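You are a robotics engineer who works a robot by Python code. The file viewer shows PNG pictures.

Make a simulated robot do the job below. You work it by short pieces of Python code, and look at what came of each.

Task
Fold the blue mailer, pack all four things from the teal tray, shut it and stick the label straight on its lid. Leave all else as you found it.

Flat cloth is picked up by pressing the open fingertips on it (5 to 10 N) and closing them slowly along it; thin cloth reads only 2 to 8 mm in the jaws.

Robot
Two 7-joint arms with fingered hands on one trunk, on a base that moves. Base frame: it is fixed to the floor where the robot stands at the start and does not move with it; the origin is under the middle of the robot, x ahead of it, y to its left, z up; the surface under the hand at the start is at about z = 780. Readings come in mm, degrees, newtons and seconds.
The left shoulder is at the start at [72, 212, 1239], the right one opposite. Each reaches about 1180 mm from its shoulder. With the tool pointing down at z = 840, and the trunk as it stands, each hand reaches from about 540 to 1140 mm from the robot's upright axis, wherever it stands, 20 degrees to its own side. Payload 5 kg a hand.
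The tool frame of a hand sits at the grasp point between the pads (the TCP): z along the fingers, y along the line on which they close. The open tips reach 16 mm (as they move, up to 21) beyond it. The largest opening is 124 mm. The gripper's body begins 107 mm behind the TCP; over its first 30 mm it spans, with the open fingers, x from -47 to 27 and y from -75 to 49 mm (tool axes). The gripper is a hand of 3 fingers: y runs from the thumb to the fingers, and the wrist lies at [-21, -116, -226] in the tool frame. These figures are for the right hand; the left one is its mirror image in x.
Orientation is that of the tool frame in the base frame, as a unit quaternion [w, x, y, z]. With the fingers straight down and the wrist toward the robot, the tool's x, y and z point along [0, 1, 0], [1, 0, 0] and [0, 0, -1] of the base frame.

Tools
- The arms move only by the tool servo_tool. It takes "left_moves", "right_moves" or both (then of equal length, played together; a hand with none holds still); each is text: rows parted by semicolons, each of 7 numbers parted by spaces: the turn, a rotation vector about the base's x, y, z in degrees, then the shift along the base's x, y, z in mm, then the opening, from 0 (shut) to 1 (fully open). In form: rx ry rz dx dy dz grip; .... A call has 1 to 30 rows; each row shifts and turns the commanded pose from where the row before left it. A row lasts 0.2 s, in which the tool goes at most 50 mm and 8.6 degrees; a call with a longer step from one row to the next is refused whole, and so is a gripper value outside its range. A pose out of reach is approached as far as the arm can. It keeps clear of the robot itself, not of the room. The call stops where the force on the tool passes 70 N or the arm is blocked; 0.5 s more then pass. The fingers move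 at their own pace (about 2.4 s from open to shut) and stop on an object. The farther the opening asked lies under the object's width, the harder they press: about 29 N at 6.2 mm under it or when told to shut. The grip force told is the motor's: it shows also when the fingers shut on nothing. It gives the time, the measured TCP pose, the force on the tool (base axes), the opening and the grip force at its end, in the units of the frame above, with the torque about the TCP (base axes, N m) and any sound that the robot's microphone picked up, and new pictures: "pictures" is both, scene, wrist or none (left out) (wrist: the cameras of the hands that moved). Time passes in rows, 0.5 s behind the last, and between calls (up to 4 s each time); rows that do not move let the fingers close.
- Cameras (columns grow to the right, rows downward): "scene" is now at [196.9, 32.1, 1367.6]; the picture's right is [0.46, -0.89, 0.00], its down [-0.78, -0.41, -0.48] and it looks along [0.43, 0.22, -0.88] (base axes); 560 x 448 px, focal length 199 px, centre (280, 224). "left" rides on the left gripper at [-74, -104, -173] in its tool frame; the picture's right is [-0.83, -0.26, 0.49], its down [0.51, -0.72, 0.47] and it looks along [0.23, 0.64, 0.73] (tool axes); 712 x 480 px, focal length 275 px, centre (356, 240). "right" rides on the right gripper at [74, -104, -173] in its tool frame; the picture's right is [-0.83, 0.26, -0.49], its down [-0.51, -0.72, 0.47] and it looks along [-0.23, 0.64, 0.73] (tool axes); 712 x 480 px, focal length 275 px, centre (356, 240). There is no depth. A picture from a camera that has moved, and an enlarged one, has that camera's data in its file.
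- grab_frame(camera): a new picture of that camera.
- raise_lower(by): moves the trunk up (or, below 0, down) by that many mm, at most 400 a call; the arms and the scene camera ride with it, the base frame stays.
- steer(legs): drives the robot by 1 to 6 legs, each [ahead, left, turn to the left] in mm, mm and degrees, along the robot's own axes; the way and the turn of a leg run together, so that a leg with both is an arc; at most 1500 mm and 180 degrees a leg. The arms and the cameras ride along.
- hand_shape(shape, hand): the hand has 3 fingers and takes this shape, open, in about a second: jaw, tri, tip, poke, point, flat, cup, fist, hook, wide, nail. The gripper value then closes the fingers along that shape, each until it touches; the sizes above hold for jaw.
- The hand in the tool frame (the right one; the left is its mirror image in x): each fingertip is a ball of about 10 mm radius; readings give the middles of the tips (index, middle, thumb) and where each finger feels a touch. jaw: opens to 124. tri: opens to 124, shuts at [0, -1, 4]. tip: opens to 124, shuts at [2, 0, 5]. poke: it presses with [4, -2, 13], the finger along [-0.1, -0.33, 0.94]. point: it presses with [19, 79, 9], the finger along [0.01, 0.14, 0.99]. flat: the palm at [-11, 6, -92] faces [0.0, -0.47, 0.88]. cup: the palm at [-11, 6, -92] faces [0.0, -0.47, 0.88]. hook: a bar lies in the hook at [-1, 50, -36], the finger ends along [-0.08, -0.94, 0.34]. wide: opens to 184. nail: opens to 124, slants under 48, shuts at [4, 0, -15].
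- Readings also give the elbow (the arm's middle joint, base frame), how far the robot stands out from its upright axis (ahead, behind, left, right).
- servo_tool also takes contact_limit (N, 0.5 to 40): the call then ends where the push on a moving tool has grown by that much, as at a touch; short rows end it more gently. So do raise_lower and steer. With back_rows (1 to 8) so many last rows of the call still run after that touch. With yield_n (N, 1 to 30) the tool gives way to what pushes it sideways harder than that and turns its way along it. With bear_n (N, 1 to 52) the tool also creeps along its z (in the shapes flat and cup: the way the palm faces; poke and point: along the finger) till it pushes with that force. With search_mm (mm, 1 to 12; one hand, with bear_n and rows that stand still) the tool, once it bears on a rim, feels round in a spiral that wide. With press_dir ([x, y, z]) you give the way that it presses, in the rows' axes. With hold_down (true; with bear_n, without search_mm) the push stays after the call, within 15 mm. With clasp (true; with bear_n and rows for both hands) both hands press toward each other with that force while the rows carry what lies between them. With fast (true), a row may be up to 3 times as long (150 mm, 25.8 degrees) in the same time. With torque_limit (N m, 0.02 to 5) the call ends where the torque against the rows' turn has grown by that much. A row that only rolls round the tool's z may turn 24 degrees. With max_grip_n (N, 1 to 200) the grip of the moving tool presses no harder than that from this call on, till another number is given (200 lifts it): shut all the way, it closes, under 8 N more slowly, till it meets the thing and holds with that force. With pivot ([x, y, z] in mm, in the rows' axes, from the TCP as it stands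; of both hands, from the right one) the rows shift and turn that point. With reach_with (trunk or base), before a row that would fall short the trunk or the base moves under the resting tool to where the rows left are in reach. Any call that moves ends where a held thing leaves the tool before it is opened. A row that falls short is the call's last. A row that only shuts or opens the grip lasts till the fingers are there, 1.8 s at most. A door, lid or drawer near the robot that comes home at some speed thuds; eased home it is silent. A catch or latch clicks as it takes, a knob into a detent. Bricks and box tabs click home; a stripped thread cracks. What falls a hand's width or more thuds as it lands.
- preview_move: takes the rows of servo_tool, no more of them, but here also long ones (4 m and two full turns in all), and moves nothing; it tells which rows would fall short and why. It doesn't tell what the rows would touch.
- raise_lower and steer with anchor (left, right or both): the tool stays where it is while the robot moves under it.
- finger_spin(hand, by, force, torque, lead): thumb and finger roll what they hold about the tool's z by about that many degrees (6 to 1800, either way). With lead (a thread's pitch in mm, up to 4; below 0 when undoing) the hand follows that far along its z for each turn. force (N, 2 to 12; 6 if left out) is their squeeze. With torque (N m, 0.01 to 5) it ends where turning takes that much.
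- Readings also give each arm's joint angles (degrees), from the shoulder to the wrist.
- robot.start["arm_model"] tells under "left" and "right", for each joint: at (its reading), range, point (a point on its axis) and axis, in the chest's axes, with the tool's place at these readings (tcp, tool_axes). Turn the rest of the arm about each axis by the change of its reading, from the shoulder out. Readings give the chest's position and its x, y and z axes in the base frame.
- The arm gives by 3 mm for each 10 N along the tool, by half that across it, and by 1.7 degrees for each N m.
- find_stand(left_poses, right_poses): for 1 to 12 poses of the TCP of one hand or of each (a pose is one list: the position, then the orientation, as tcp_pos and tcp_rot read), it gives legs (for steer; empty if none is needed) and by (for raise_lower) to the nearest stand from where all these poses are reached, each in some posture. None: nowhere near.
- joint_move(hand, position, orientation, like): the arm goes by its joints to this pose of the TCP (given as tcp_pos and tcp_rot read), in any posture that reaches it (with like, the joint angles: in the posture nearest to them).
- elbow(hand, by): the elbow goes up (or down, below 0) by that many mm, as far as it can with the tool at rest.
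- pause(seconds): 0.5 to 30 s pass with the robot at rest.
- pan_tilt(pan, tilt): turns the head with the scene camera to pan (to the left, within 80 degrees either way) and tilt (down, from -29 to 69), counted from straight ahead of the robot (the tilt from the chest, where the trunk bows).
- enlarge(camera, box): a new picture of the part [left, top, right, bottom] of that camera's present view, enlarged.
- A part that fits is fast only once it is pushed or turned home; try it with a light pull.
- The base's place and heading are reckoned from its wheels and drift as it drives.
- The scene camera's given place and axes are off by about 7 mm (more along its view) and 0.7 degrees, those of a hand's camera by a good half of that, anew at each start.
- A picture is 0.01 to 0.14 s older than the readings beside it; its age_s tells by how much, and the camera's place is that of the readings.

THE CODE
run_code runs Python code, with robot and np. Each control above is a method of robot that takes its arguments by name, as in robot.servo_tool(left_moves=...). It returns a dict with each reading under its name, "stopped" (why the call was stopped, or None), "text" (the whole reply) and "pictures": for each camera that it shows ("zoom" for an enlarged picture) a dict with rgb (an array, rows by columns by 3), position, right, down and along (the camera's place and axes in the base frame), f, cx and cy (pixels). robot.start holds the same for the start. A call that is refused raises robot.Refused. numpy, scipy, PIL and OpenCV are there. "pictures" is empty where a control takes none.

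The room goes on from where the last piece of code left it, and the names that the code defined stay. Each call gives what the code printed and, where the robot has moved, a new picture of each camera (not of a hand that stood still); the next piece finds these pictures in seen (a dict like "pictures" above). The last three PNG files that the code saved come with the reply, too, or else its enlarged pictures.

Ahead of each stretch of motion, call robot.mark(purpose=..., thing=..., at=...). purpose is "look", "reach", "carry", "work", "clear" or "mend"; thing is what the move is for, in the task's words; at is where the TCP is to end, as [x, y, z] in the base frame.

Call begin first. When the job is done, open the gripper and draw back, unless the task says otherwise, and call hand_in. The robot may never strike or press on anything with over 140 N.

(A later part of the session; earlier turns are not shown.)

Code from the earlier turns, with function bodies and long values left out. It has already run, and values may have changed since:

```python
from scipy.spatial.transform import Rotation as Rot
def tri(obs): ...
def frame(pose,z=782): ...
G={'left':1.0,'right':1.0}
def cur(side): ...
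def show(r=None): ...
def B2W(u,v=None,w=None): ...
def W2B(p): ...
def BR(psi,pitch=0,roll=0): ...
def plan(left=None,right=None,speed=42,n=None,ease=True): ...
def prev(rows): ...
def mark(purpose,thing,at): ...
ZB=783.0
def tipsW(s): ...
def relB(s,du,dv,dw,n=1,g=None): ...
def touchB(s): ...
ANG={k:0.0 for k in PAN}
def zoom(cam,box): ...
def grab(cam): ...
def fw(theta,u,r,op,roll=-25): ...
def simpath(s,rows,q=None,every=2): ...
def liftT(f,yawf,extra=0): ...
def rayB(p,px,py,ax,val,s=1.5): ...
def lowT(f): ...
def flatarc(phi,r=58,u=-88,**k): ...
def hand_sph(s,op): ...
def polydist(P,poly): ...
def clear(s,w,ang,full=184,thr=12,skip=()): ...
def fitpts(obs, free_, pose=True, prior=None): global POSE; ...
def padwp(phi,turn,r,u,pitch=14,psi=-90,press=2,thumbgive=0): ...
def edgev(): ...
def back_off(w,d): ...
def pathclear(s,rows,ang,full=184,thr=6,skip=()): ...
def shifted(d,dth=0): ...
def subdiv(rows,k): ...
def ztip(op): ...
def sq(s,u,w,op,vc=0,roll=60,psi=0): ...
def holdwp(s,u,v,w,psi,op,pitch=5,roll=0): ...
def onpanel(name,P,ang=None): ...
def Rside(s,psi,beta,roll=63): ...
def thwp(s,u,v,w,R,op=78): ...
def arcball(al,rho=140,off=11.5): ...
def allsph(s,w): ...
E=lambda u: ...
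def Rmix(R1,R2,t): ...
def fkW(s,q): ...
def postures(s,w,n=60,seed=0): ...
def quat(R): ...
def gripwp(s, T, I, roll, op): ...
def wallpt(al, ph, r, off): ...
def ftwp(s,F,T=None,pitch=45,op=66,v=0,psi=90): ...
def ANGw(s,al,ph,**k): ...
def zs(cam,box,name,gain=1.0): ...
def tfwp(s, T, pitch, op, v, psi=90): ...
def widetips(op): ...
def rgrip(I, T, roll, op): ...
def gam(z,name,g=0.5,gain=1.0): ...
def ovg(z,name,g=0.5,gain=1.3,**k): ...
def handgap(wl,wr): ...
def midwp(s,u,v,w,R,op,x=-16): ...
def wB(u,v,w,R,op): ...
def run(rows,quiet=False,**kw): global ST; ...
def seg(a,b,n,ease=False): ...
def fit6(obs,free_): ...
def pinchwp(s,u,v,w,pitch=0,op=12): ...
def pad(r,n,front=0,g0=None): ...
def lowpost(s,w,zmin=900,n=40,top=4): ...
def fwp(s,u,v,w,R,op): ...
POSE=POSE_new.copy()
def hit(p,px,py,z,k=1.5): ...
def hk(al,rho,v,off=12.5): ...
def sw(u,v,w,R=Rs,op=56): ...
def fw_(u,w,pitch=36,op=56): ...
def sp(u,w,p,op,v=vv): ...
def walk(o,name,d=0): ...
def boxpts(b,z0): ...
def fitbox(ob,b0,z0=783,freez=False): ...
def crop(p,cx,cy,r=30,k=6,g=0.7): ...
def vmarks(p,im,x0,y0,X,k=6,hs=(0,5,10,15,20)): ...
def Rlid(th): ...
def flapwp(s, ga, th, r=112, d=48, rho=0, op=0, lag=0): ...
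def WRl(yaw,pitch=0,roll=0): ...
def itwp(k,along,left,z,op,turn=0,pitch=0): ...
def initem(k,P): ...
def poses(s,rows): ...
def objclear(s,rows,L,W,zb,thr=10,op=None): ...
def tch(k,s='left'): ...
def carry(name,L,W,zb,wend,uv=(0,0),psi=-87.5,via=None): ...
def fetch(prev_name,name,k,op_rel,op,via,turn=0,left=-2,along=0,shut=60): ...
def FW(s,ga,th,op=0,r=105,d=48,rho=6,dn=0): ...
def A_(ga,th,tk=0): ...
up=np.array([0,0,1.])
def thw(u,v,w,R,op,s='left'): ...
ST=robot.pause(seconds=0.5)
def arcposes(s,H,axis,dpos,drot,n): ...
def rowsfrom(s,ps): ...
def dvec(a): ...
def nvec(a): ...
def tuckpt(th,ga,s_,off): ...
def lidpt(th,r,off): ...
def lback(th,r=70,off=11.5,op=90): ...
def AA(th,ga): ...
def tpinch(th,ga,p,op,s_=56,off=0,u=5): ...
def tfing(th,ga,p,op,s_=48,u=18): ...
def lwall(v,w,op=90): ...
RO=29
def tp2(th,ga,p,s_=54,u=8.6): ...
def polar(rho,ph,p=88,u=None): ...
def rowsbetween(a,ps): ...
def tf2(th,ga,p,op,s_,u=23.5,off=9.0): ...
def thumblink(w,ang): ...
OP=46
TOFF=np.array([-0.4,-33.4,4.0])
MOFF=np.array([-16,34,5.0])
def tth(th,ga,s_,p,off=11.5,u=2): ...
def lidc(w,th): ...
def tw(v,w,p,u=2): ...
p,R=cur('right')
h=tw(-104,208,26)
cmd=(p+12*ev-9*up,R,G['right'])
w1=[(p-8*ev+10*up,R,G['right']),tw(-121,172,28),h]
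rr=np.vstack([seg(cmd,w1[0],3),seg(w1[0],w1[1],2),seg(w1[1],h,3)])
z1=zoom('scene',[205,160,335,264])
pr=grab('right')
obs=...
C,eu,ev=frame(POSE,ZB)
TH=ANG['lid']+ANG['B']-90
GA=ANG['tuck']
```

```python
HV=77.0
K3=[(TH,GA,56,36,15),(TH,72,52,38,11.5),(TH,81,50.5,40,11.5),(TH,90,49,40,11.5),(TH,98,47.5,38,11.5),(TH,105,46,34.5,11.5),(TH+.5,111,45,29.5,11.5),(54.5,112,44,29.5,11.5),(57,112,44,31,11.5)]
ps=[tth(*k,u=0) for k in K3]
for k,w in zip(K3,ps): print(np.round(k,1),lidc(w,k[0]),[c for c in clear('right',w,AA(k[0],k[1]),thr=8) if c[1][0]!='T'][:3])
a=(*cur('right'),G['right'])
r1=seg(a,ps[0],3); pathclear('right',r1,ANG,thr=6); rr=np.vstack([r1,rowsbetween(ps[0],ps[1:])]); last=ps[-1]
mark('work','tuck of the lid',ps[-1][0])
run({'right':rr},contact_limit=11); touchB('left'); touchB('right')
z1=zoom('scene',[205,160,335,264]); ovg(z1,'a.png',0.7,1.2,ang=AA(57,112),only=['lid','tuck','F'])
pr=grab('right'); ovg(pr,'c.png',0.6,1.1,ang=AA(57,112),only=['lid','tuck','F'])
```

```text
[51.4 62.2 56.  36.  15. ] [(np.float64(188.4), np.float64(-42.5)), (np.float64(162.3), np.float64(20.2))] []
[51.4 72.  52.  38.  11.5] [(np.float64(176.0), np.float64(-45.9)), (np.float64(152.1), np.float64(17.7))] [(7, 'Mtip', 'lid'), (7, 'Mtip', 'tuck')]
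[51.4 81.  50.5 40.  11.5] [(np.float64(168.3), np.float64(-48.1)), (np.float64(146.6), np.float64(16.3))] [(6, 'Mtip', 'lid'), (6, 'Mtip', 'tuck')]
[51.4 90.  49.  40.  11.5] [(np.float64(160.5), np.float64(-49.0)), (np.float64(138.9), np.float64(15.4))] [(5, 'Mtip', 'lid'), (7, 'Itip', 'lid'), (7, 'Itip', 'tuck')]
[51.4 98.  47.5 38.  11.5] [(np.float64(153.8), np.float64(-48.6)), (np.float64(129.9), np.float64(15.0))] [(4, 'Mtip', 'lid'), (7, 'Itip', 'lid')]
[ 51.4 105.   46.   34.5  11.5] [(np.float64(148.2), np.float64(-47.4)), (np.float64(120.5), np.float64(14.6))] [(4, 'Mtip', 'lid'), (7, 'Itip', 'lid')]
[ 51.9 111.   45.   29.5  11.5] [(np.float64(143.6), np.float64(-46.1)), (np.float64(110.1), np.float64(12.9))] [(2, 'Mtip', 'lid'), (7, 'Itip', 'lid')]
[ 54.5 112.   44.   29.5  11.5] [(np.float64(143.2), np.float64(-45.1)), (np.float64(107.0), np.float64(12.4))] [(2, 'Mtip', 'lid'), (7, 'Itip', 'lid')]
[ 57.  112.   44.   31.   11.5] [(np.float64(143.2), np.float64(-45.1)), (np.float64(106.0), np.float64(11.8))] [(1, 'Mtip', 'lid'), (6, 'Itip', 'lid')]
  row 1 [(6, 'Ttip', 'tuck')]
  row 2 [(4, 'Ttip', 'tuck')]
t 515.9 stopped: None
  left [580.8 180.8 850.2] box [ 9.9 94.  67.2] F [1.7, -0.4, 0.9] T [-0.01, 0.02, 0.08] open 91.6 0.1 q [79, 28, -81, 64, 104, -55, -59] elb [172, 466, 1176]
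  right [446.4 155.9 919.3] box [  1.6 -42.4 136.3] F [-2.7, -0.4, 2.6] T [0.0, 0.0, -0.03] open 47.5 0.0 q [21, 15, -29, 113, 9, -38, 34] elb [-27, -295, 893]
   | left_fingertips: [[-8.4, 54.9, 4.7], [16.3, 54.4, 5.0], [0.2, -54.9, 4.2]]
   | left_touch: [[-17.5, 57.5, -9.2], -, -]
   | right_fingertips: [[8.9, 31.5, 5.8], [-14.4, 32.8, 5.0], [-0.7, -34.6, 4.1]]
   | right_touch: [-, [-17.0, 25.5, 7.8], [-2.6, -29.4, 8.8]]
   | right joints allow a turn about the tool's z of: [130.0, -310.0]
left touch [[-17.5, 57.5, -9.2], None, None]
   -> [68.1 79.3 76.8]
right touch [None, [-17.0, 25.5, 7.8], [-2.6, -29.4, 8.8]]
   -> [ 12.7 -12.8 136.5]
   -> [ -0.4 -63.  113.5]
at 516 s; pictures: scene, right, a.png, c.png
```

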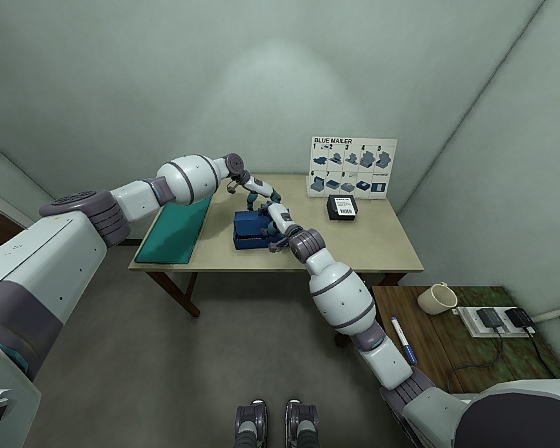

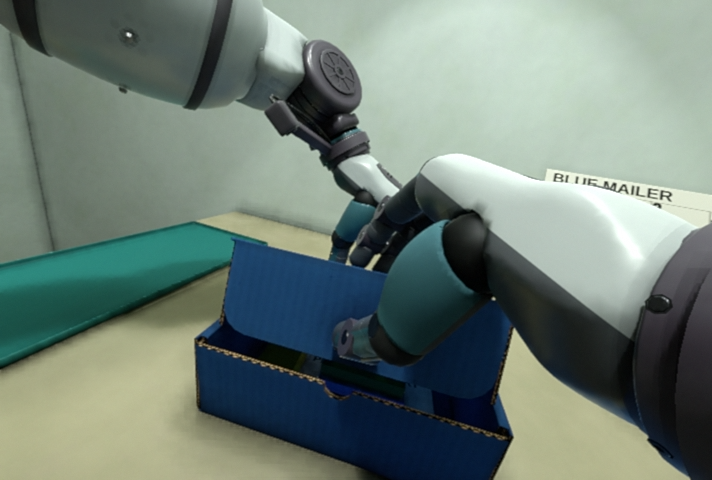

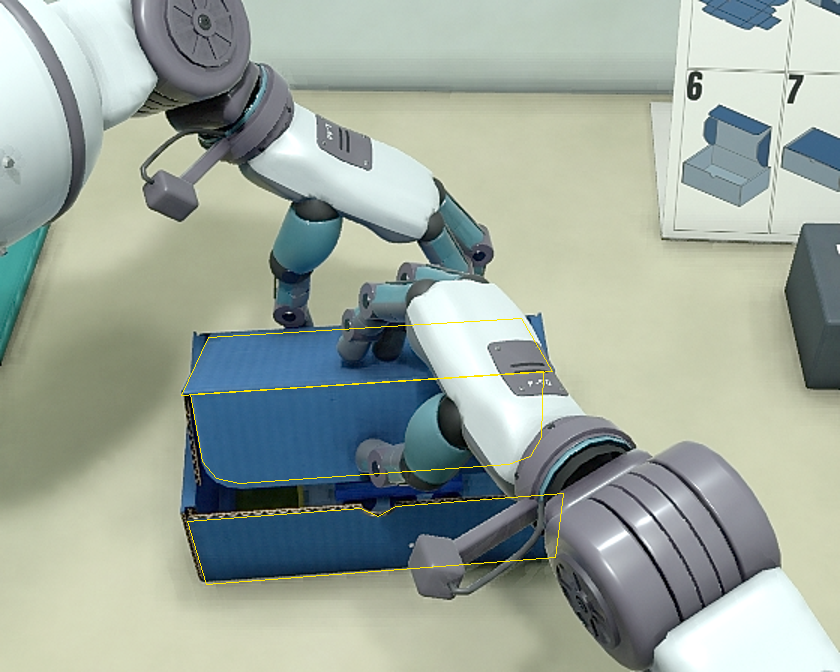

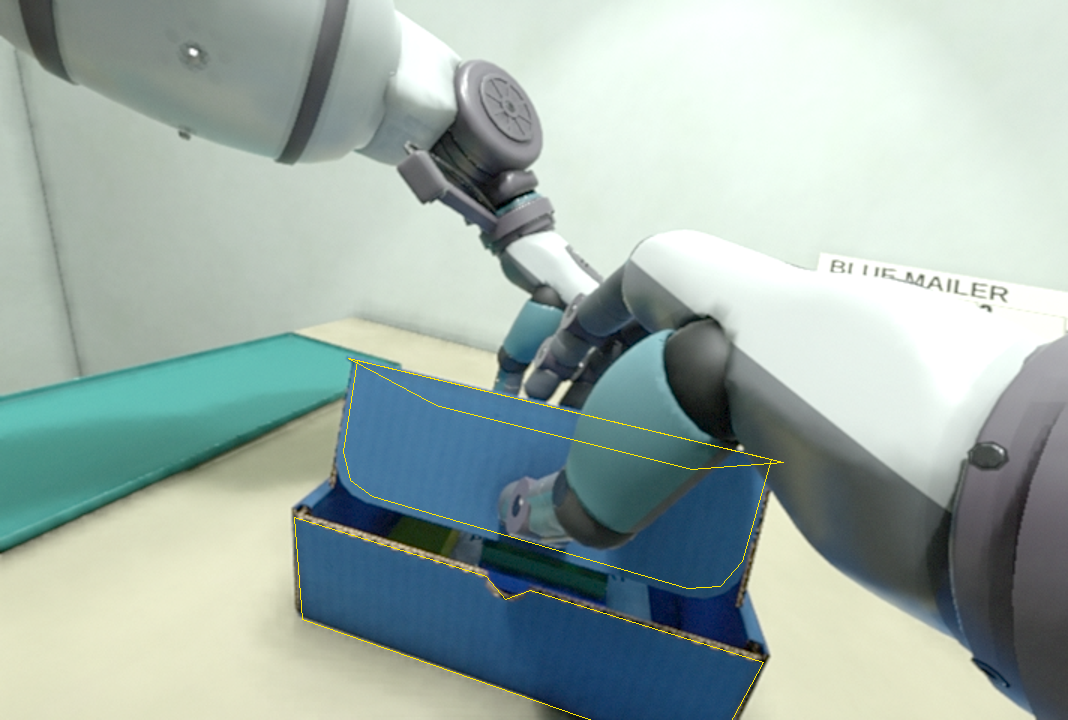

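```python
show()
print(POSE,ANG)
```

```text
t 515.9 stopped: None
  left [580.8 180.8 850.2] box [ 9.9 94.  67.2] F [1.7, -0.4, 0.9] T [-0.01, 0.02, 0.08] open 91.6 0.1 q [79, 28, -81, 64, 104, -55, -59] elb [172, 466, 1176]
  right [446.4 155.9 919.3] box [  1.6 -42.4 136.3] F [-2.7, -0.4, 2.6] T [0.0, 0.0, -0.03] open 47.5 0.0 q [21, 15, -29, 113, 9, -38, 34] elb [-27, -295, 893]
   | left_fingertips: [[-8.4, 54.9, 4.7], [16.3, 54.4, 5.0], [0.2, -54.9, 4.2]]
   | left_touch: [[-17.5, 57.5, -9.2], -, -]
   | right_fingertips: [[8.9, 31.5, 5.8], [-14.4, 32.8, 5.0], [-0.7, -34.6, 4.1]]
   | right_touch: [-, [-17.0, 25.5, 7.8], [-2.6, -29.4, 8.8]]
   | right joints allow a turn about the tool's z of: [130.0, -310.0]
[487.17847399 167.65240953  13.98337123] {'base': 0.0, 'F': 86.87186355089166, 'B': 90.42210503243156, 'lid': 51.01950118173196, 'tuck': 62.189213223218445, 'eBR': 90, 'eFR': 90, 'oR': 90, 'sR': 90, 'iR': 90, 'fR': 87.86660676842735, 'eBL': 90, 'eFL': 90, 'oL': 90, 'sL': 90, 'iL': 90, 'fL': 87.57937244026323}
at 516 s; pictures: none, as the robot has not moved
```

```python
print(TOFF,MOFF)
for th,p in [(57,31),(61,35),(64,38),(67,41),(70,38),(73,30),(76,22),(80,14)]:
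    w=tth(th,112,44,p,u=0)
    print(th,p,'tuck tip',tuckpt(th,112,71.5,0).round(1),'thumb',W2B(w[0]+w[1]@TOFF).round(1),'link',thumblink(w,ANG),'lidc',lidc(w,th))
z=zoom('scene',[205,160,335,264]); ovg(z,'a.png',0.8,1.1,ang=AA(57,112))
g=grab('right'); ovg(g,'b.png',0.7,1.1,ang=AA(57,112))
g2=grab('left'); ovg(g2,'c.png',0.7,1.1,ang=AA(57,112))
```

```text
[ -0.4 -33.4   4. ] [-16.  34.   5.]
57 31 tuck tip [-61.6  87.2] thumb [ -0.  -67.6 116.4] link 31.3 lidc [(np.float64(143.2), np.float64(-45.1)), (np.float64(106.0), np.float64(11.8))]
61 35 tuck tip [-62.   77.5] thumb [  0.  -70.1 106.2] link 20.5 lidc [(np.float64(143.2), np.float64(-45.1)), (np.float64(106.0), np.float64(11.8))]
64 38 tuck tip [-61.9  70.2] thumb [  0.  -71.5  98.4] link 12.5 lidc [(np.float64(143.2), np.float64(-45.1)), (np.float64(106.0), np.float64(11.8))]
67 41 tuck tip [-61.4  62.9] thumb [  0.  -72.4  90.6] link 4.8 lidc [(np.float64(143.2), np.float64(-45.1)), (np.float64(106.0), np.float64(11.8))]
70 38 tuck tip [-60.5  55.7] thumb [  0.  -73.   82.8] link -0.9 lidc [(np.float64(143.2), np.float64(-45.1)), (np.float64(100.3), np.float64(7.6))]
73 30 tuck tip [-59.3  48.5] thumb [ -0.  -73.1  74.9] link -5.4 lidc [(np.float64(143.2), np.float64(-45.1)), (np.float64(91.0), np.float64(-1.6))]
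76 22 tuck tip [-57.6  41.4] thumb [ -0.  -72.8  67.1] link -10.2 lidc [(np.float64(143.2), np.float64(-45.1)), (np.float64(83.7), np.float64(-12.3))]
80 14 tuck tip [-54.9  32.1] thumb [ -0.  -71.8  56.6] link -11.2 lidc [(np.float64(143.2), np.float64(-45.1)), (np.float64(78.2), np.float64(-25.4))]
at 516 s; pictures: a.png, b.png, c.png
```

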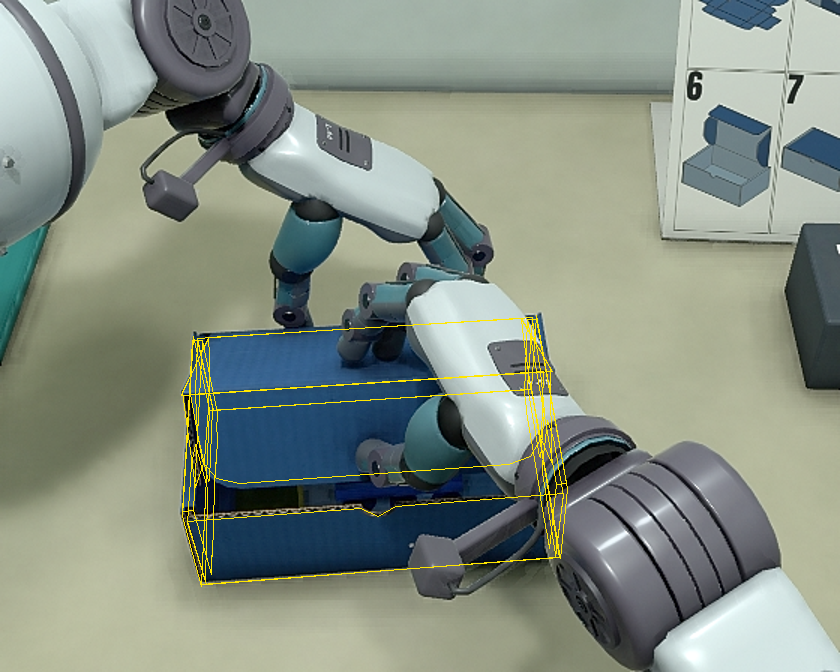

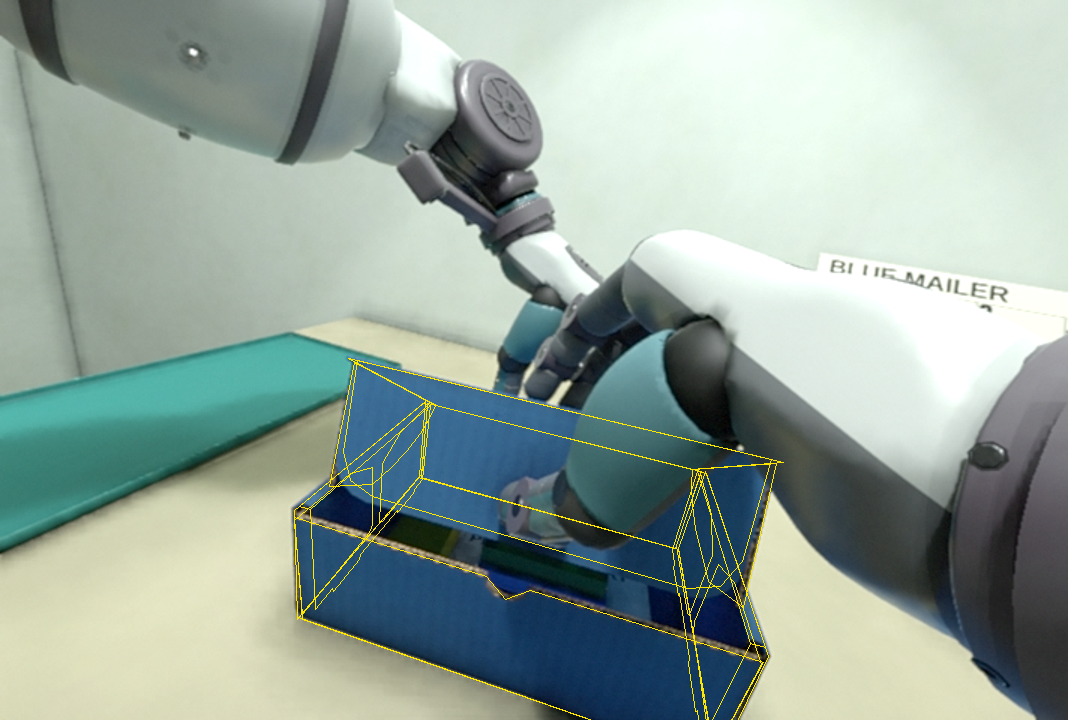

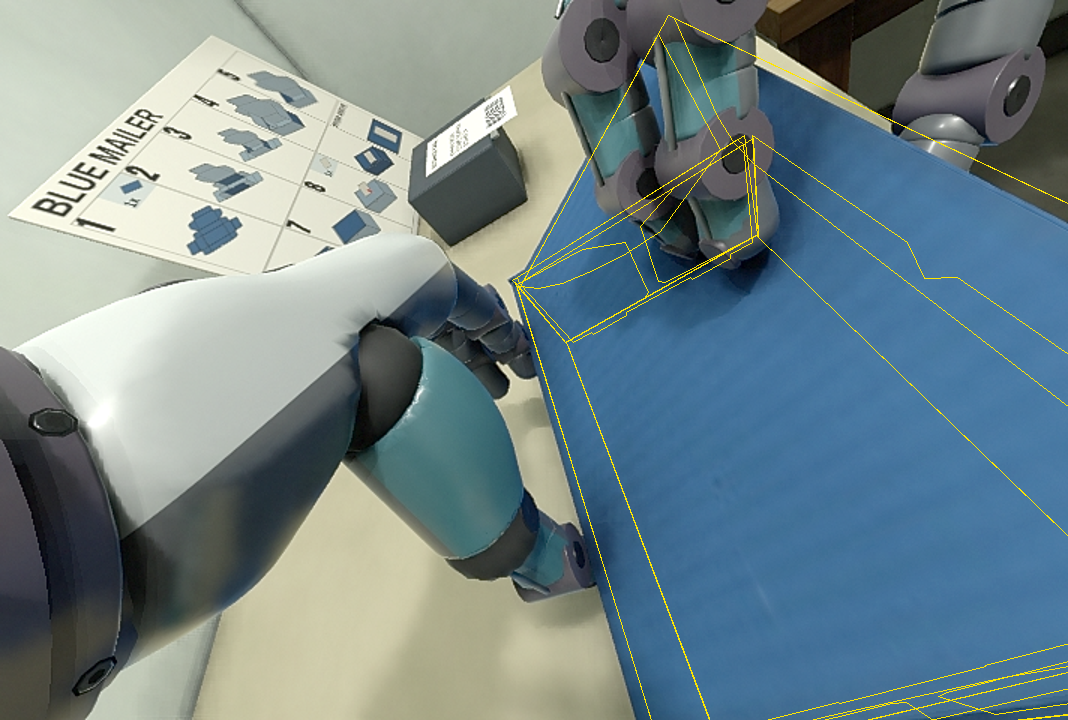

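```python
ws=[tth(th,112,44,p,u=0) for th,p in [(59,33),(61,35),(63,37),(65,39),(67,41)]]
mark('work','shut the blue mailer: tuck in behind the front wall',ws[-1][0])
run({'right':rowsbetween(last,ws)},contact_limit=10)
if not ST['stopped']: last=ws[-1]
touchB('right'); touchB('left')
z=zoom('scene',[205,160,335,264]); ovg(z,'a.png',0.8,1.1,ang=AA(67,112))
g=grab('right'); ovg(g,'b.png',0.7,1.1,ang=AA(67,112))
```

```text
t 517.4 stopped: None
  left [580.8 180.8 850.2] box [ 9.9 94.  67.2] F [1.4, -0.3, 0.5] T [-0.03, 0.02, 0.16] open 91.2 0.1 q [79, 28, -81, 64, 104, -55, -59] elb [172, 466, 1176]
  right [439.  153.1 897.3] box [  2.5 -50.3 114.3] F [-2.5, -1.0, 3.4] T [0.01, 0.0, 0.02] open 46.6 0.1 q [16, 15, -28, 110, 4, -22, 31] elb [-71, -301, 886]
   | left_fingertips: [[-9.1, 55.3, 5.1], [16.3, 54.4, 5.0], [0.2, -54.9, 4.2]]
   | left_touch: [[-18.5, 55.7, -3.2], -, -]
   | right_fingertips: [[8.9, 31.5, 5.8], [-14.4, 32.8, 5.0], [0.7, -33.4, 3.0]]
   | right_touch: [-, [-17.1, 26.7, 8.4], [-3.5, -27.7, 8.9]]
   | right joints allow a turn about the tool's z of: [20.0, -300.0]
right touch [None, [-17.1, 26.7, 8.4], [-3.5, -27.7, 8.9]]
   -> [ 13.3 -19.9 120.2]
   -> [  1.3 -64.9  88.9]
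left touch [[-18.5, 55.7, -3.2], None, None]
   -> [66.4 78.2 70.8]
at 517 s; pictures: scene, right, a.png, b.png
```

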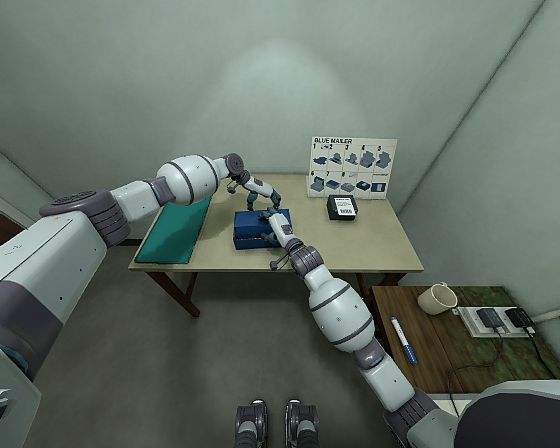

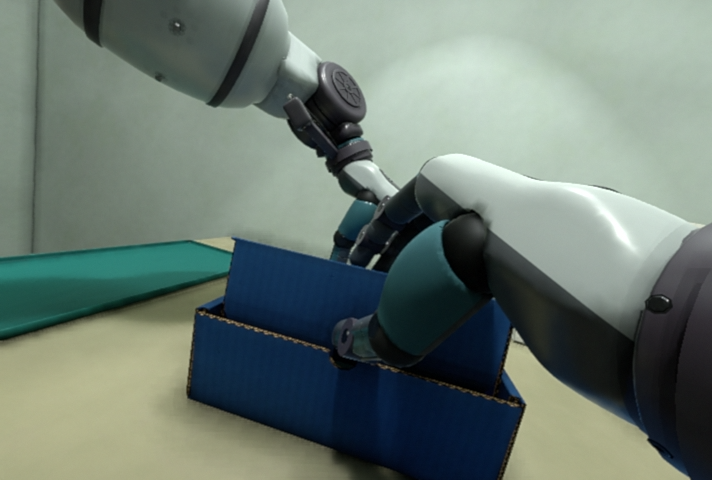

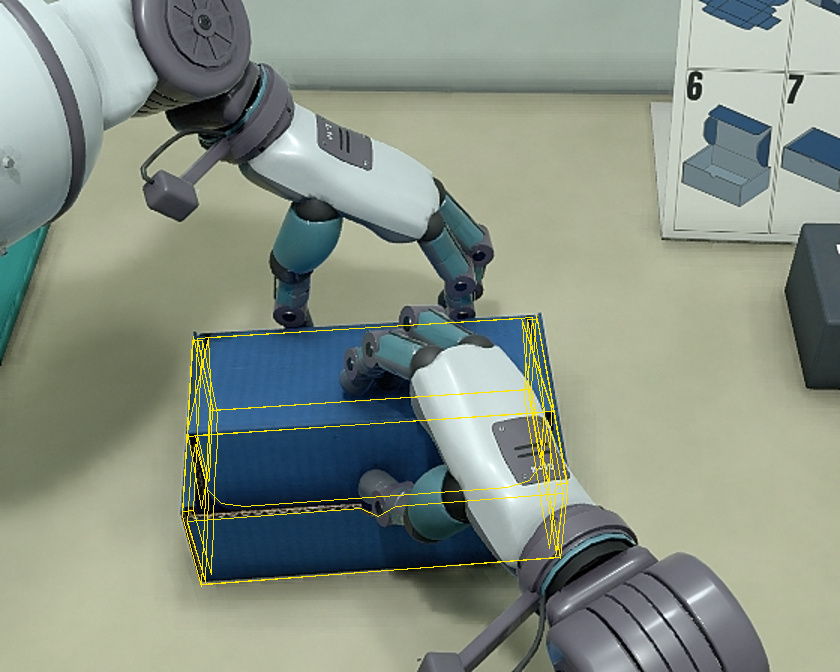

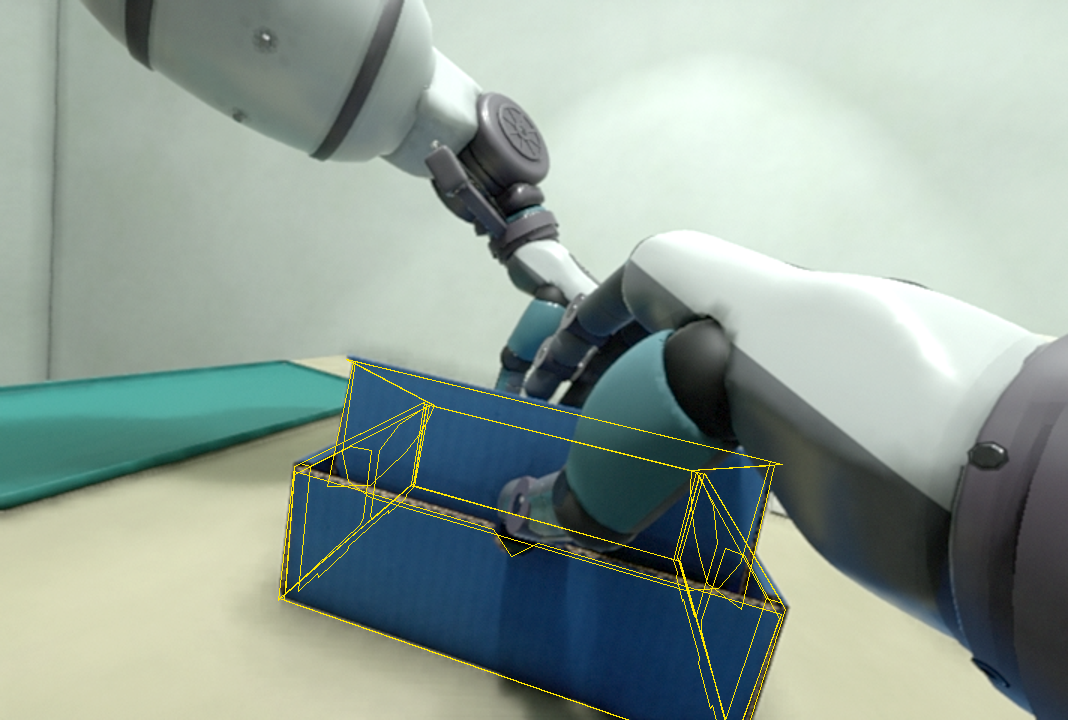

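```python
def mlid(th,r,p,off=11.5,u=13.3,roll=RO):
    v,w=lidpt(th,r,off); R=BR(0,p,roll); return (B2W(u,v,w)-R@MOFF,R,OP/184)
print(W2B(last[0]+last[1]@MOFF).round(1))
um=W2B(last[0]+last[1]@MOFF)[0]
seq=[(67.5,106,36),(68.5,105,30),(70.5,105,24),(73.5,104,19),(77,104,15),(80.5,104,12),(84,104,10),(87,104,8),(89,104,7),(91,104,6)]
ws=[mlid(th,r,p,u=um) for th,r,p in seq]
for (th,r,p),w in zip(seq,ws):
    print(th,p,'thumb',W2B(w[0]+w[1]@TOFF).round(1),'mid',W2B(w[0]+w[1]@MOFF).round(1),'idx',W2B(w[0]+w[1]@np.array([8.9,33,5])).round(1),'link',thumblink(w,ANG),'lidc',np.round(lidc(w,th),1).tolist())
rows={'right':rowsbetween(last,ws)}
print(rows['right'].round(1))
prev(rows)
simpath('right',rows['right'],every=2)
```

```text
[ 13.2 -16.  128.5]
67.5 36 thumb [  0.  -76.   94.6] mid [ 13.2 -16.5 127.4] idx [ -8.6 -24.4 136.6] link 9.9 lidc [[148.4, -41.6], [106.0, 11.5]]
68.5 30 thumb [  0.  -79.1  99. ] mid [ 13.2 -16.5 125.4] idx [ -8.6 -23.4 135.3] link 14.6 lidc [[153.6, -36.0], [105.0, 11.5]]
70.5 24 thumb [  0.  -83.1 102.4] mid [ 13.2 -18.1 122.1] idx [ -8.6 -24.  132.7] link 17.8 lidc [[159.7, -28.8], [105.0, 11.5]]
73.5 19 thumb [  0.  -85.9 102.8] mid [ 13.2 -19.5 116.8] idx [ -8.6 -24.3 127.9] link 18.6 lidc [[163.8, -20.8], [104.0, 11.5]]
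77 15 thumb [  0.  -89.  101.5] mid [ 13.2 -21.7 110.8] idx [ -8.6 -25.8 122.2] link 18.2 lidc [[167.5, -12.7], [104.0, 11.5]]
80.5 12 thumb [  0.  -91.4  98.9] mid [ 13.2 -23.7 104.7] idx [ -8.6 -27.2 116.3] link 16.8 lidc [[169.8, -5.4], [104.0, 11.5]]
84 10 thumb [  0.  -93.1  95.1] mid [ 13.2 -25.2  98.5] idx [ -8.6 -28.3 110.2] link 14.5 lidc [[171.1, 1.0], [104.0, 11.5]]
87 8 thumb [  0.  -94.2  92.1] mid [ 13.2 -26.3  93.1] idx [ -8.6 -28.9 104.9] link 12.9 lidc [[171.8, 6.9], [104.0, 11.5]]
89 7 thumb [  0.  -94.7  89.7] mid [ 13.2 -26.8  89.5] idx [ -8.6 -29.2 101.4] link 11.7 lidc [[171.9, 10.5], [104.0, 11.5]]
91 6 thumb [  0.  -95.1  87.2] mid [ 13.2 -27.2  85.9] idx [ -8.6 -29.4  97.8] link 10.5 lidc [[171.9, 14.0], [104.0, 11.5]]
[[-1.2  4.9  0.  -1.5 -0.4  1.9  0.2]
 [-1.4  5.8  0.  -0.8 -0.2  1.7  0.2]
 [-1.4  5.8 -0.  -2.1 -0.5  0.5  0.2]
 [-1.2  4.9  0.  -1.4 -0.3 -2.2  0.2]
 [-1.   3.9  0.  -2.1 -0.5 -3.4  0.2]
 [-0.7  2.9 -0.  -1.7 -0.4 -4.2  0.2]
 [-0.5  1.9  0.  -1.3 -0.3 -5.   0.2]
 [-0.5  1.9  0.  -0.8 -0.2 -4.1  0.2]
 [-0.2  1.  -0.  -0.4 -0.1 -3.   0.2]
 [-0.2  1.  -0.  -0.3 -0.1 -3.   0.2]]
10 rows: every row is in reach
right fingertips at the last pose, as now bent (base frame): [[455.0, 169.0, 879.0], [462.0, 149.0, 868.0], [393.0, 145.0, 870.0]]
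0 [17, 15, -29, 111, 6, -29, 33] 0.0 elb [-57, -303, 888] wr [271, -21, 982]
2 [21, 16, -29, 113, 12, -45, 35] 0.0 elb [-24, -302, 894] wr [289, -16, 1024]
4 [24, 15, -29, 113, 17, -55, 37] 0.0 elb [0, -296, 900] wr [306, -12, 1046]
6 [26, 15, -29, 112, 19, -59, 38] 0.0 elb [10, -293, 902] wr [317, -9, 1050]
8 [27, 15, -29, 111, 20, -62, 38] 0.0 elb [16, -290, 904] wr [324, -8, 1050]
9 [27, 15, -30, 110, 21, -63, 39] 0.0 elb [18, -289, 904] wr [327, -7, 1050]
at 517 s; pictures: scene
```

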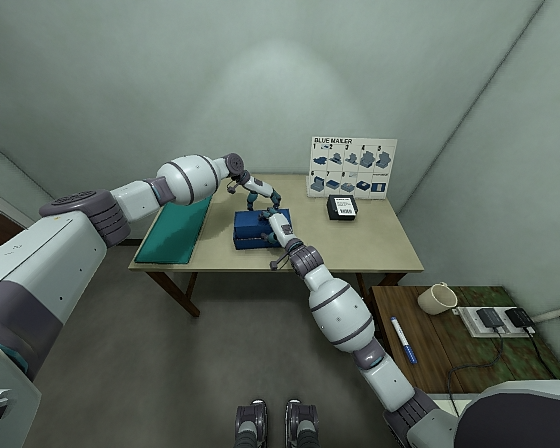

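```python
mark('work','shut the blue mailer: press the lid down',ws[-1][0])
run(rows,contact_limit=12)
if not ST['stopped']: last=ws[-1]
touchB('right'); touchB('left')
z=zoom('scene',[205,160,335,264]); ovg(z,'a.png',0.8,1.1,ang=AA(90,90))
g=grab('right'); ovg(g,'b.png',0.7,1.1,ang=AA(90,90))
g2=grab('left'); ovg(g2,'c.png',0.7,1.1,ang=AA(90,90))
```

```text
t 519.9 stopped: None
  left [580.4 180.7 850. ] box [ 9.9 93.6 67. ] F [0.0, 0.0, 0.0] T [0.01, -0.04, 0.01] open 91.1 0.1 q [80, 28, -81, 64, 104, -55, -59] elb [171, 468, 1176]
  right [427.  151.1 877.4] box [  1.5 -62.4  94.4] F [1.0, -0.7, 5.9] T [-0.04, -0.19, -0.01] open 46.3 0.0 q [27, 15, -30, 111, 21, -63, 39] elb [17, -289, 905]
   | left_fingertips: [[-9.1, 55.3, 5.1], [16.3, 54.4, 5.0], [0.2, -54.9, 4.2]]
   | right_fingertips: [[8.9, 31.5, 5.8], [-16.5, 31.0, 5.4], [0.7, -33.4, 3.0]]
   | right_touch: [-, [-20.9, 27.4, 15.2], -]
   | right joints allow a turn about the tool's z of: [90.0, -220.0]
right touch [None, [-20.9, 27.4, 15.2], None]
   -> [ 12.5 -32.6  74.1]
left touch None
at 520 s; pictures: scene, right, a.png, b.png, c.png
```

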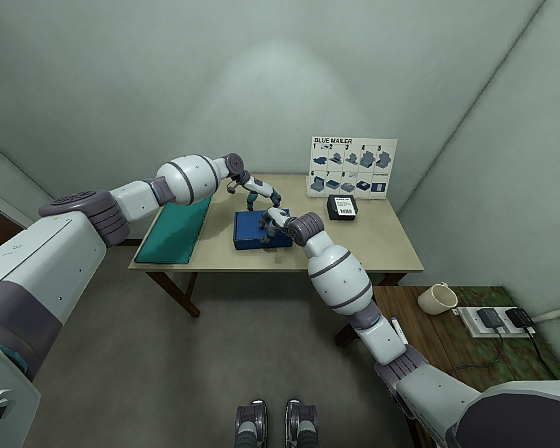

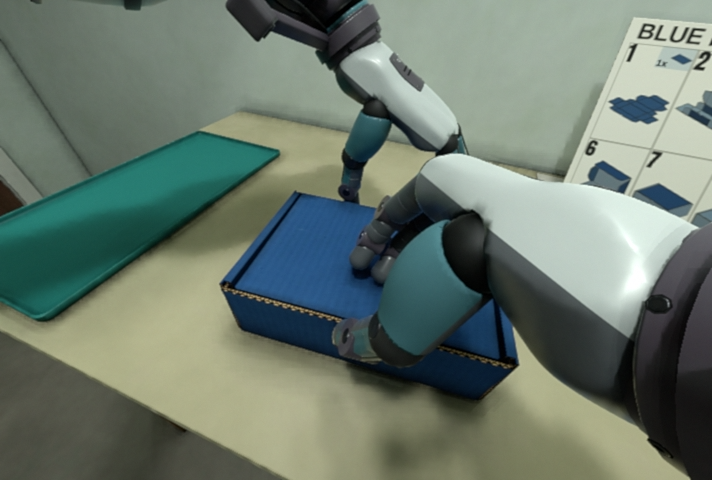

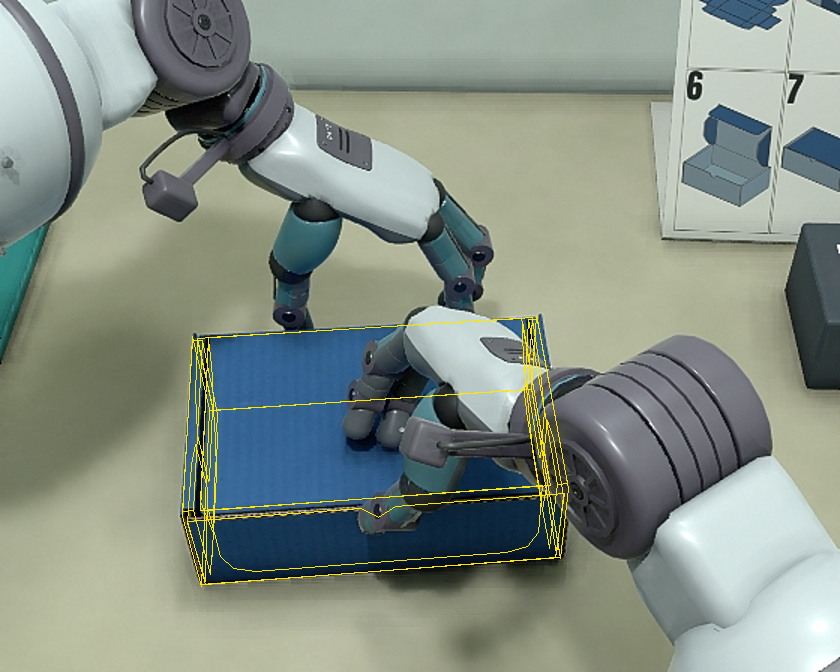

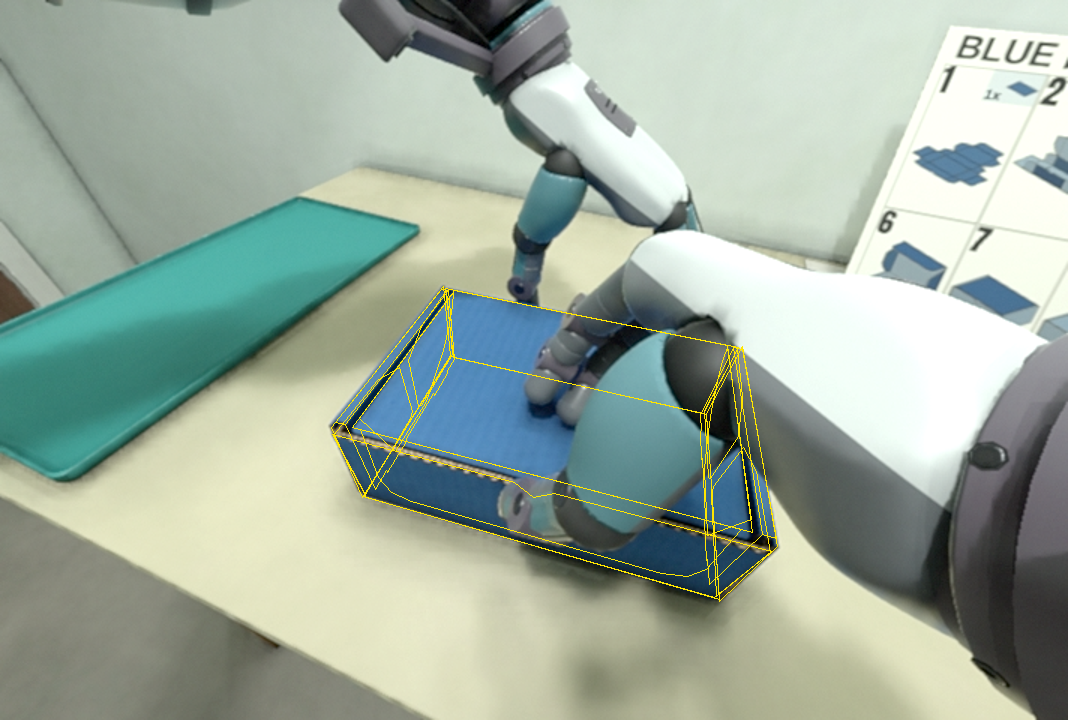

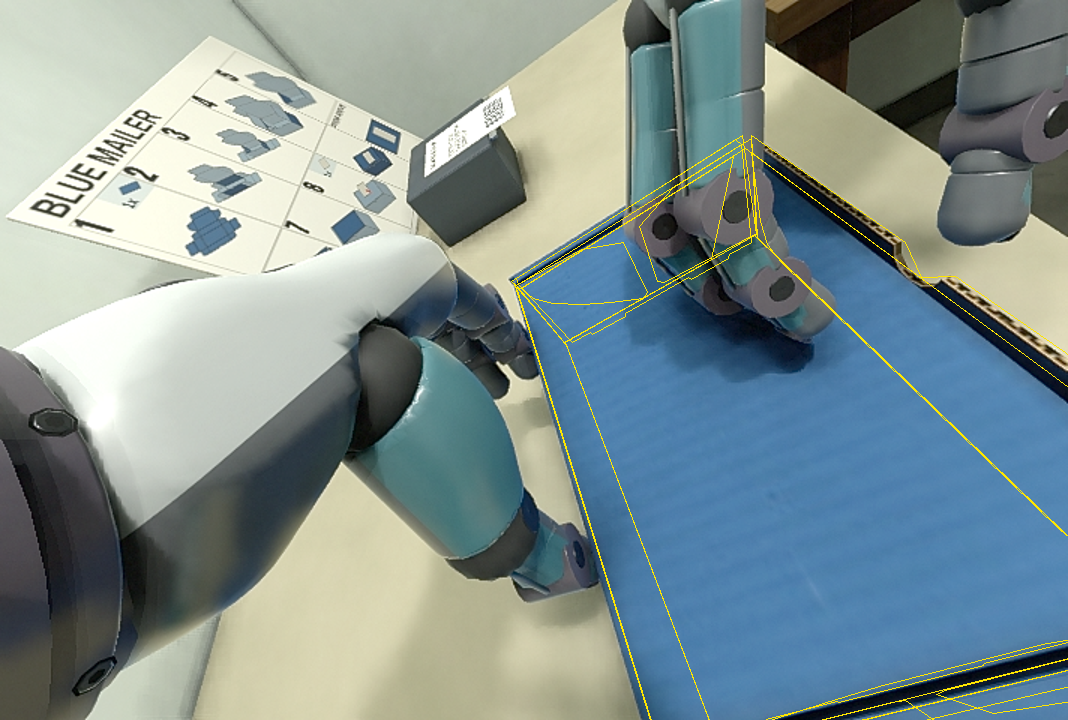

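```python
from PIL import Image
def sv(z,name,g=0.8,gain=1.05,k=1.5):
    im=np.clip(255*gain*(z['rgb']/255.)**g,0,255).astype(np.uint8)
    I=Image.fromarray(im); I.resize((int(I.width*k),int(I.height*k)),Image.LANCZOS).save(name)
zs=zoom('scene',[318,188,368,228]); sv(zs,'a.png',0.7)
zl=zoom('left',[262,50,380,170]); sv(zl,'b.png',0.8)
zsheet=zoom('scene',[345,168,395,202]); sv(zsheet,'c.png',1.0)
print(zs['rgb'].shape,zl['rgb'].shape)
```

```text
(448, 560, 3) (480, 712, 3)
at 520 s; pictures: a.png, b.png, c.png
```

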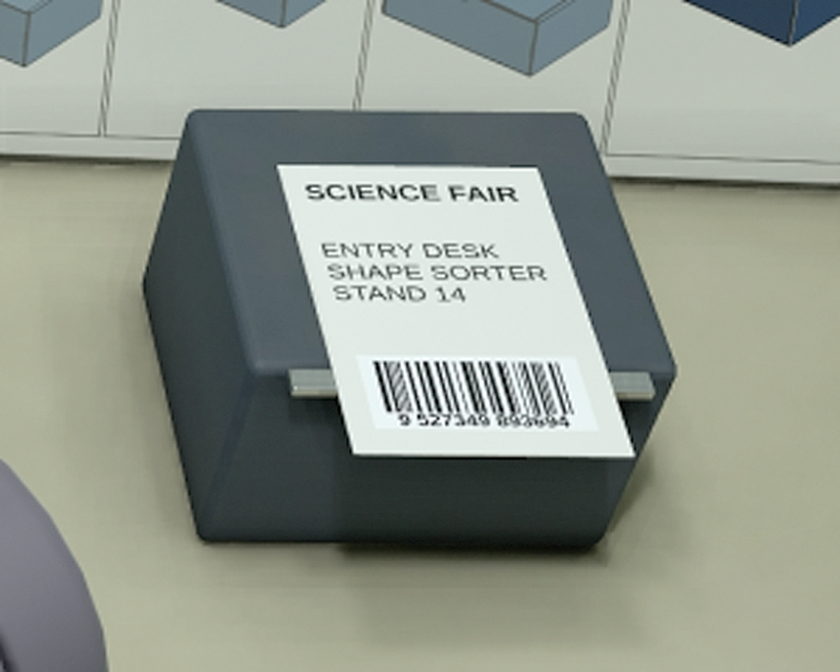

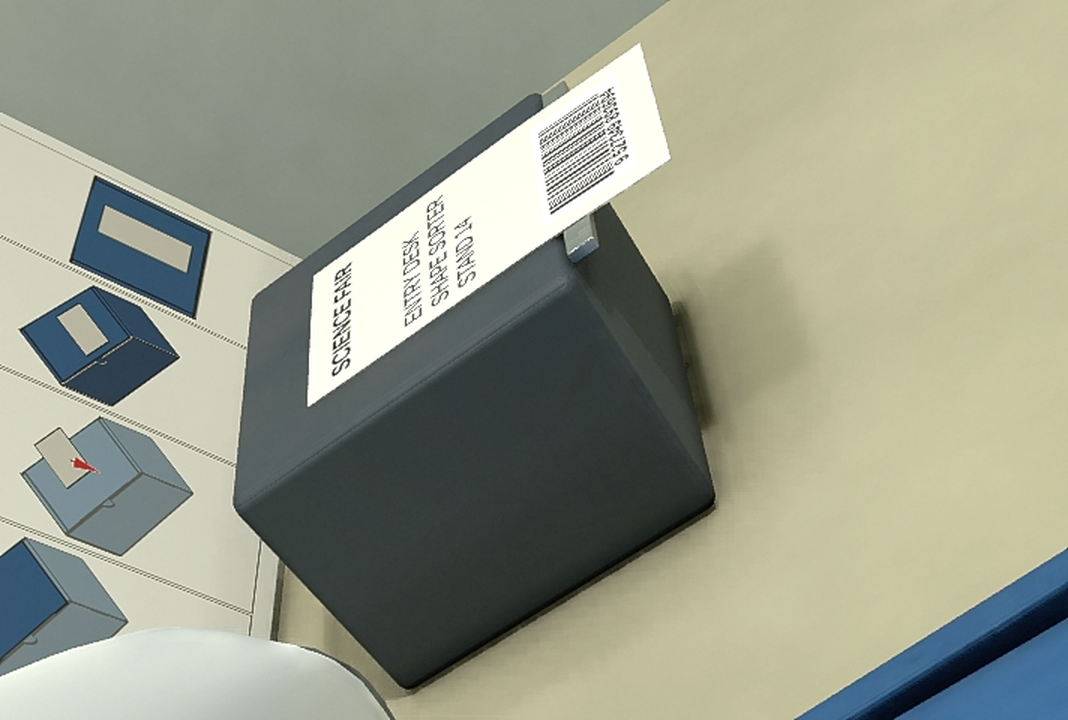

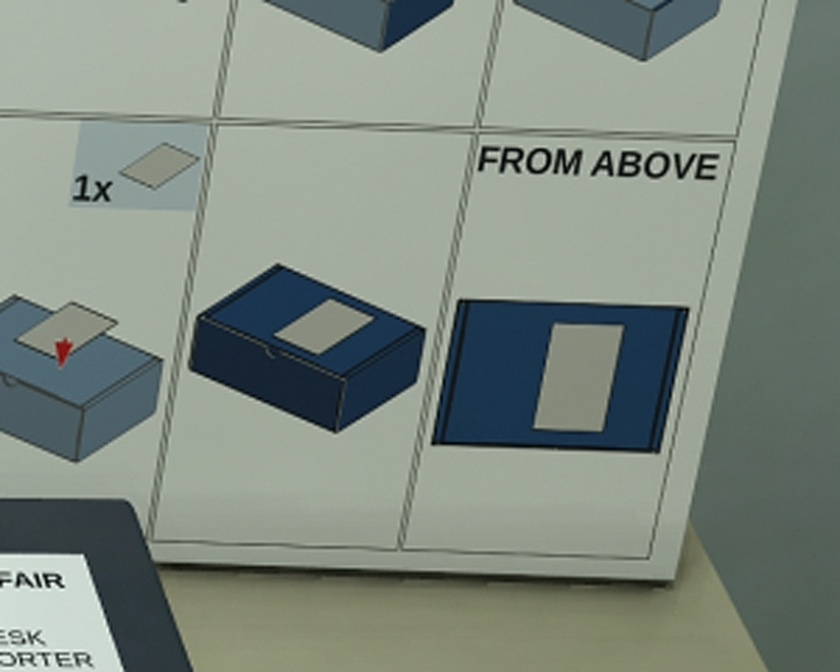

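```python
import cv2
Hh=cv2.getPerspectiveTransform(np.float32([(459,299),(689,307),(659,452),(432,444)]),np.float32([(-122,78),(122,78),(122,-78),(-122,-78)]))
L=cv2.perspectiveTransform(np.float32([[(553,323),(622,325),(603,432),(533,429)]]),Hh)[0]; print('sheet label',L.round(1),L.mean(0))
pts={'TL':((277,165),(308,406)),'TR':((538,168),(314,273)),'BR':((636,458),(641,43)),'BL':((353,454),(670,158)),
     'barL':((291,392),(573,262)),'dFLbot':((200,541),(714,505)),'dBLbot':((143,287),(408,688)),'dBLtop':((190,112),(236,507)),'dFLtop':((254,367),(567,280))}
LP={}
for k,(a,b) in pts.items():
    X,e=tri([(zs,a[0]/1.5,a[1]/1.5),(zl,b[0]/1.5,b[1]/1.5)]); LP[k]=X; print(k,X.round(1),np.round(e,1))
for a,b in (('TL','TR'),('BL','BR'),('BL','TL'),('BR','TR')):
    d=LP[b]-LP[a]; print(a,b,np.linalg.norm(d).round(1),np.degrees(np.arctan2(d[1],d[0])).round(1),d[2].round(1))
print(robot.start['text'][:1500])
```

```text
sheet label [[-18.   56.1]
 [ 55.3  56.5]
 [ 58.  -58.5]
 [-17.3 -57.9]] [19.499283 -0.961956]
TL [ 706.8 -146.2  855.2] [0.3 0.3]
TR [ 717.4 -221.7  855.5] [0.4 0.4]
BR [ 605.4 -238.8  853.6] [0.5 0.5]
BL [ 594.5 -162.8  854.1] [0.6 0.6]
barL [ 623.4 -148.9  849.1] [2.6 2.6]
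dFLbot [ 625.1 -137.9  780.3] [0.6 0.6]
dBLbot [ 728.9 -122.1  781.7] [0.7 0.7]
dBLtop [ 729.7 -122.2  852.4] [0.4 0.4]
dFLtop [ 624.8 -137.6  852.6] [0.3 0.3]
TL TR 76.2 -82.0 0.3
BL BR 76.8 -81.9 -0.5
BL TL 113.5 8.4 1.0
BR TR 113.4 8.6 1.9
clock: 0.0
left_tcp_pos: [505.3, 409.7, 936.0]
left_tcp_rot: [0.0, 0.707, 0.707, 0.0]
left_wrist_force: [0.5, 0.5, 0.3]
left_ft_torque: [0.03, -0.02, 0.0]
left_opening: 123.7
left_gripper_force: 0.1
left_shape: jaw
left_fingertips: [[-9.3, 71.0, 3.3], [16.1, 72.3, 5.4], [0.0, -72.2, 1.4]]
left_joint angles: [18.0, 43.9, 23.3, 138.6, 46.7, -93.6, 19.4]
left_elbow: [48.4, 551.4, 906.5]
right_tcp_pos: [702.5, -148.5, 904.2]
right_tcp_rot: [0.0, 0.707, 0.707, 0.0]
right_wrist_force: [0.3, 0.4, -0.2]
right_ft_torque: [0.02, 0.0, 0.01]
right_opening: 123.6
right_gripper_force: 0.1
right_shape: jaw
right_fingertips: [[8.7, 71.1, 3.7], [-15.9, 72.7, 4.7], [-0.4, -72.0, 2.0]]
right_joint angles: [51.5, 13.5, -15.0, 119.3, 9.6, -103.2, 20.0]
right_elbow: [294.9, -315.1, 827.8]
trunk travel left (down, up): [-434.0, 130.0]
robot x, y, heading: [-2.4, 0.6, -0.2]
stands out: [798.0, 260.0, 647.0, 390.0]
chest position: [53.4, 1.5, 1247.7]
chest axes: [[0.8897, 0.0, -0.4566], [0.0, 1.0, 0.0], [0.4566, 0.0, 0.8897]]
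head pan, tilt: [27.6, 61.2]
at 520 s; pictures: none, as the robot has not moved
```

```python
LH=8.3; eL=np.array([np.cos(np.radians(LH)),np.sin(np.radians(LH)),0]); rL=np.array([eL[1],-eL[0],0])
E0=(LP['BL']+LP['BR'])/2; print(E0)
PP=64
RL=WRl(LH,PP,0)
def lwp(d,dz=0,op=30,p=PP): 
    R=WRl(LH,p,0); return (E0+d*eL+[0,0,dz]-R@np.array([0,0,4.5]),R,op/184)
p0,R0=cur('right')
A90=AA(91,90)
w1=(p0+[0,0,22],BR(0,12,26),42/184)
w2=(np.array([450,10,935.]),WRl(10,36,12),34/184)
w3=(np.array([505,-165,885.]),WRl(LH,57,2),30/184)
w4=lwp(-32,1)
rows=plan(right=[w1,w2,w3,w4],speed=40)
print(len(rows['right']))
pathclear('right',rows['right'],A90,thr=14)
prev(rows)
simpath('right',rows['right'],every=2)
for n,o,r in hand_sph('right',30):
    P=lwp(15)[0]+RL@o; print(n,P.round(0),r,'bottom',round(P[2]-r))
```

```text
[ 599.92493954 -200.76679024  853.8736103 ]
13
13 rows: every row is in reach
right fingertips at the last pose, as now bent (base frame): [[581.0, -194.0, 882.0], [584.0, -219.0, 881.0], [551.0, -207.0, 823.0]]
0 [26, 15, -30, 113, 17, -62, 39] 0.0 elb [14, -289, 902] wr [314, -3, 1059]
2 [22, 18, -28, 119, 6, -56, 38] 0.0 elb [-20, -324, 900] wr [278, -38, 1061]
4 [15, 21, -24, 123, -5, -47, 39] 0.0 elb [-65, -357, 901] wr [251, -83, 1047]
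6 [9, 22, -17, 121, -15, -34, 41] 0.0 elb [-113, -375, 903] wr [245, -136, 1004]
8 [4, 19, -8, 115, -24, -17, 43] 0.0 elb [-156, -358, 896] wr [252, -193, 948]
10 [4, 11, 3, 105, -31, 1, 43] 0.0 elb [-159, -301, 881] wr [280, -242, 890]
12 [9, 6, 9, 95, -32, 12, 40] 0.0 elb [-126, -263, 874] wr [317, -264, 852]
Ttip [ 603. -200.  831.] 9.5 bottom 822
Tip [ 583. -203.  822.] 12 bottom 810
Tmcp [ 536. -210.  834.] 15 bottom 819
Tbase [ 511. -214.  855.] 23 bottom 832
Itip [ 625. -188.  876.] 9 bottom 867
Idip [ 622. -188.  896.] 11 bottom 885
Ipip [ 596. -192.  920.] 12 bottom 908
Imcp [ 542. -198.  936.] 12 bottom 924
Mtip [ 628. -213.  876.] 9 bottom 867
Mdip [ 627. -213.  898.] 11 bottom 887
Mpip [ 602. -217.  924.] 12 bottom 912
Mmcp [ 546. -228.  936.] 12 bottom 924
palm [ 519. -218.  910.] 28 bottom 882
palm2 [ 468. -230.  877.] 29 bottom 848
cuff [ 436. -246.  866.] 36 bottom 830
wrist [ 362. -257.  851.] 48 bottom 803
brk [ 418. -182.  853.] 10 bottom 843
cam [ 401. -155.  838.] 22 bottom 816
at 520 s; pictures: scene
```

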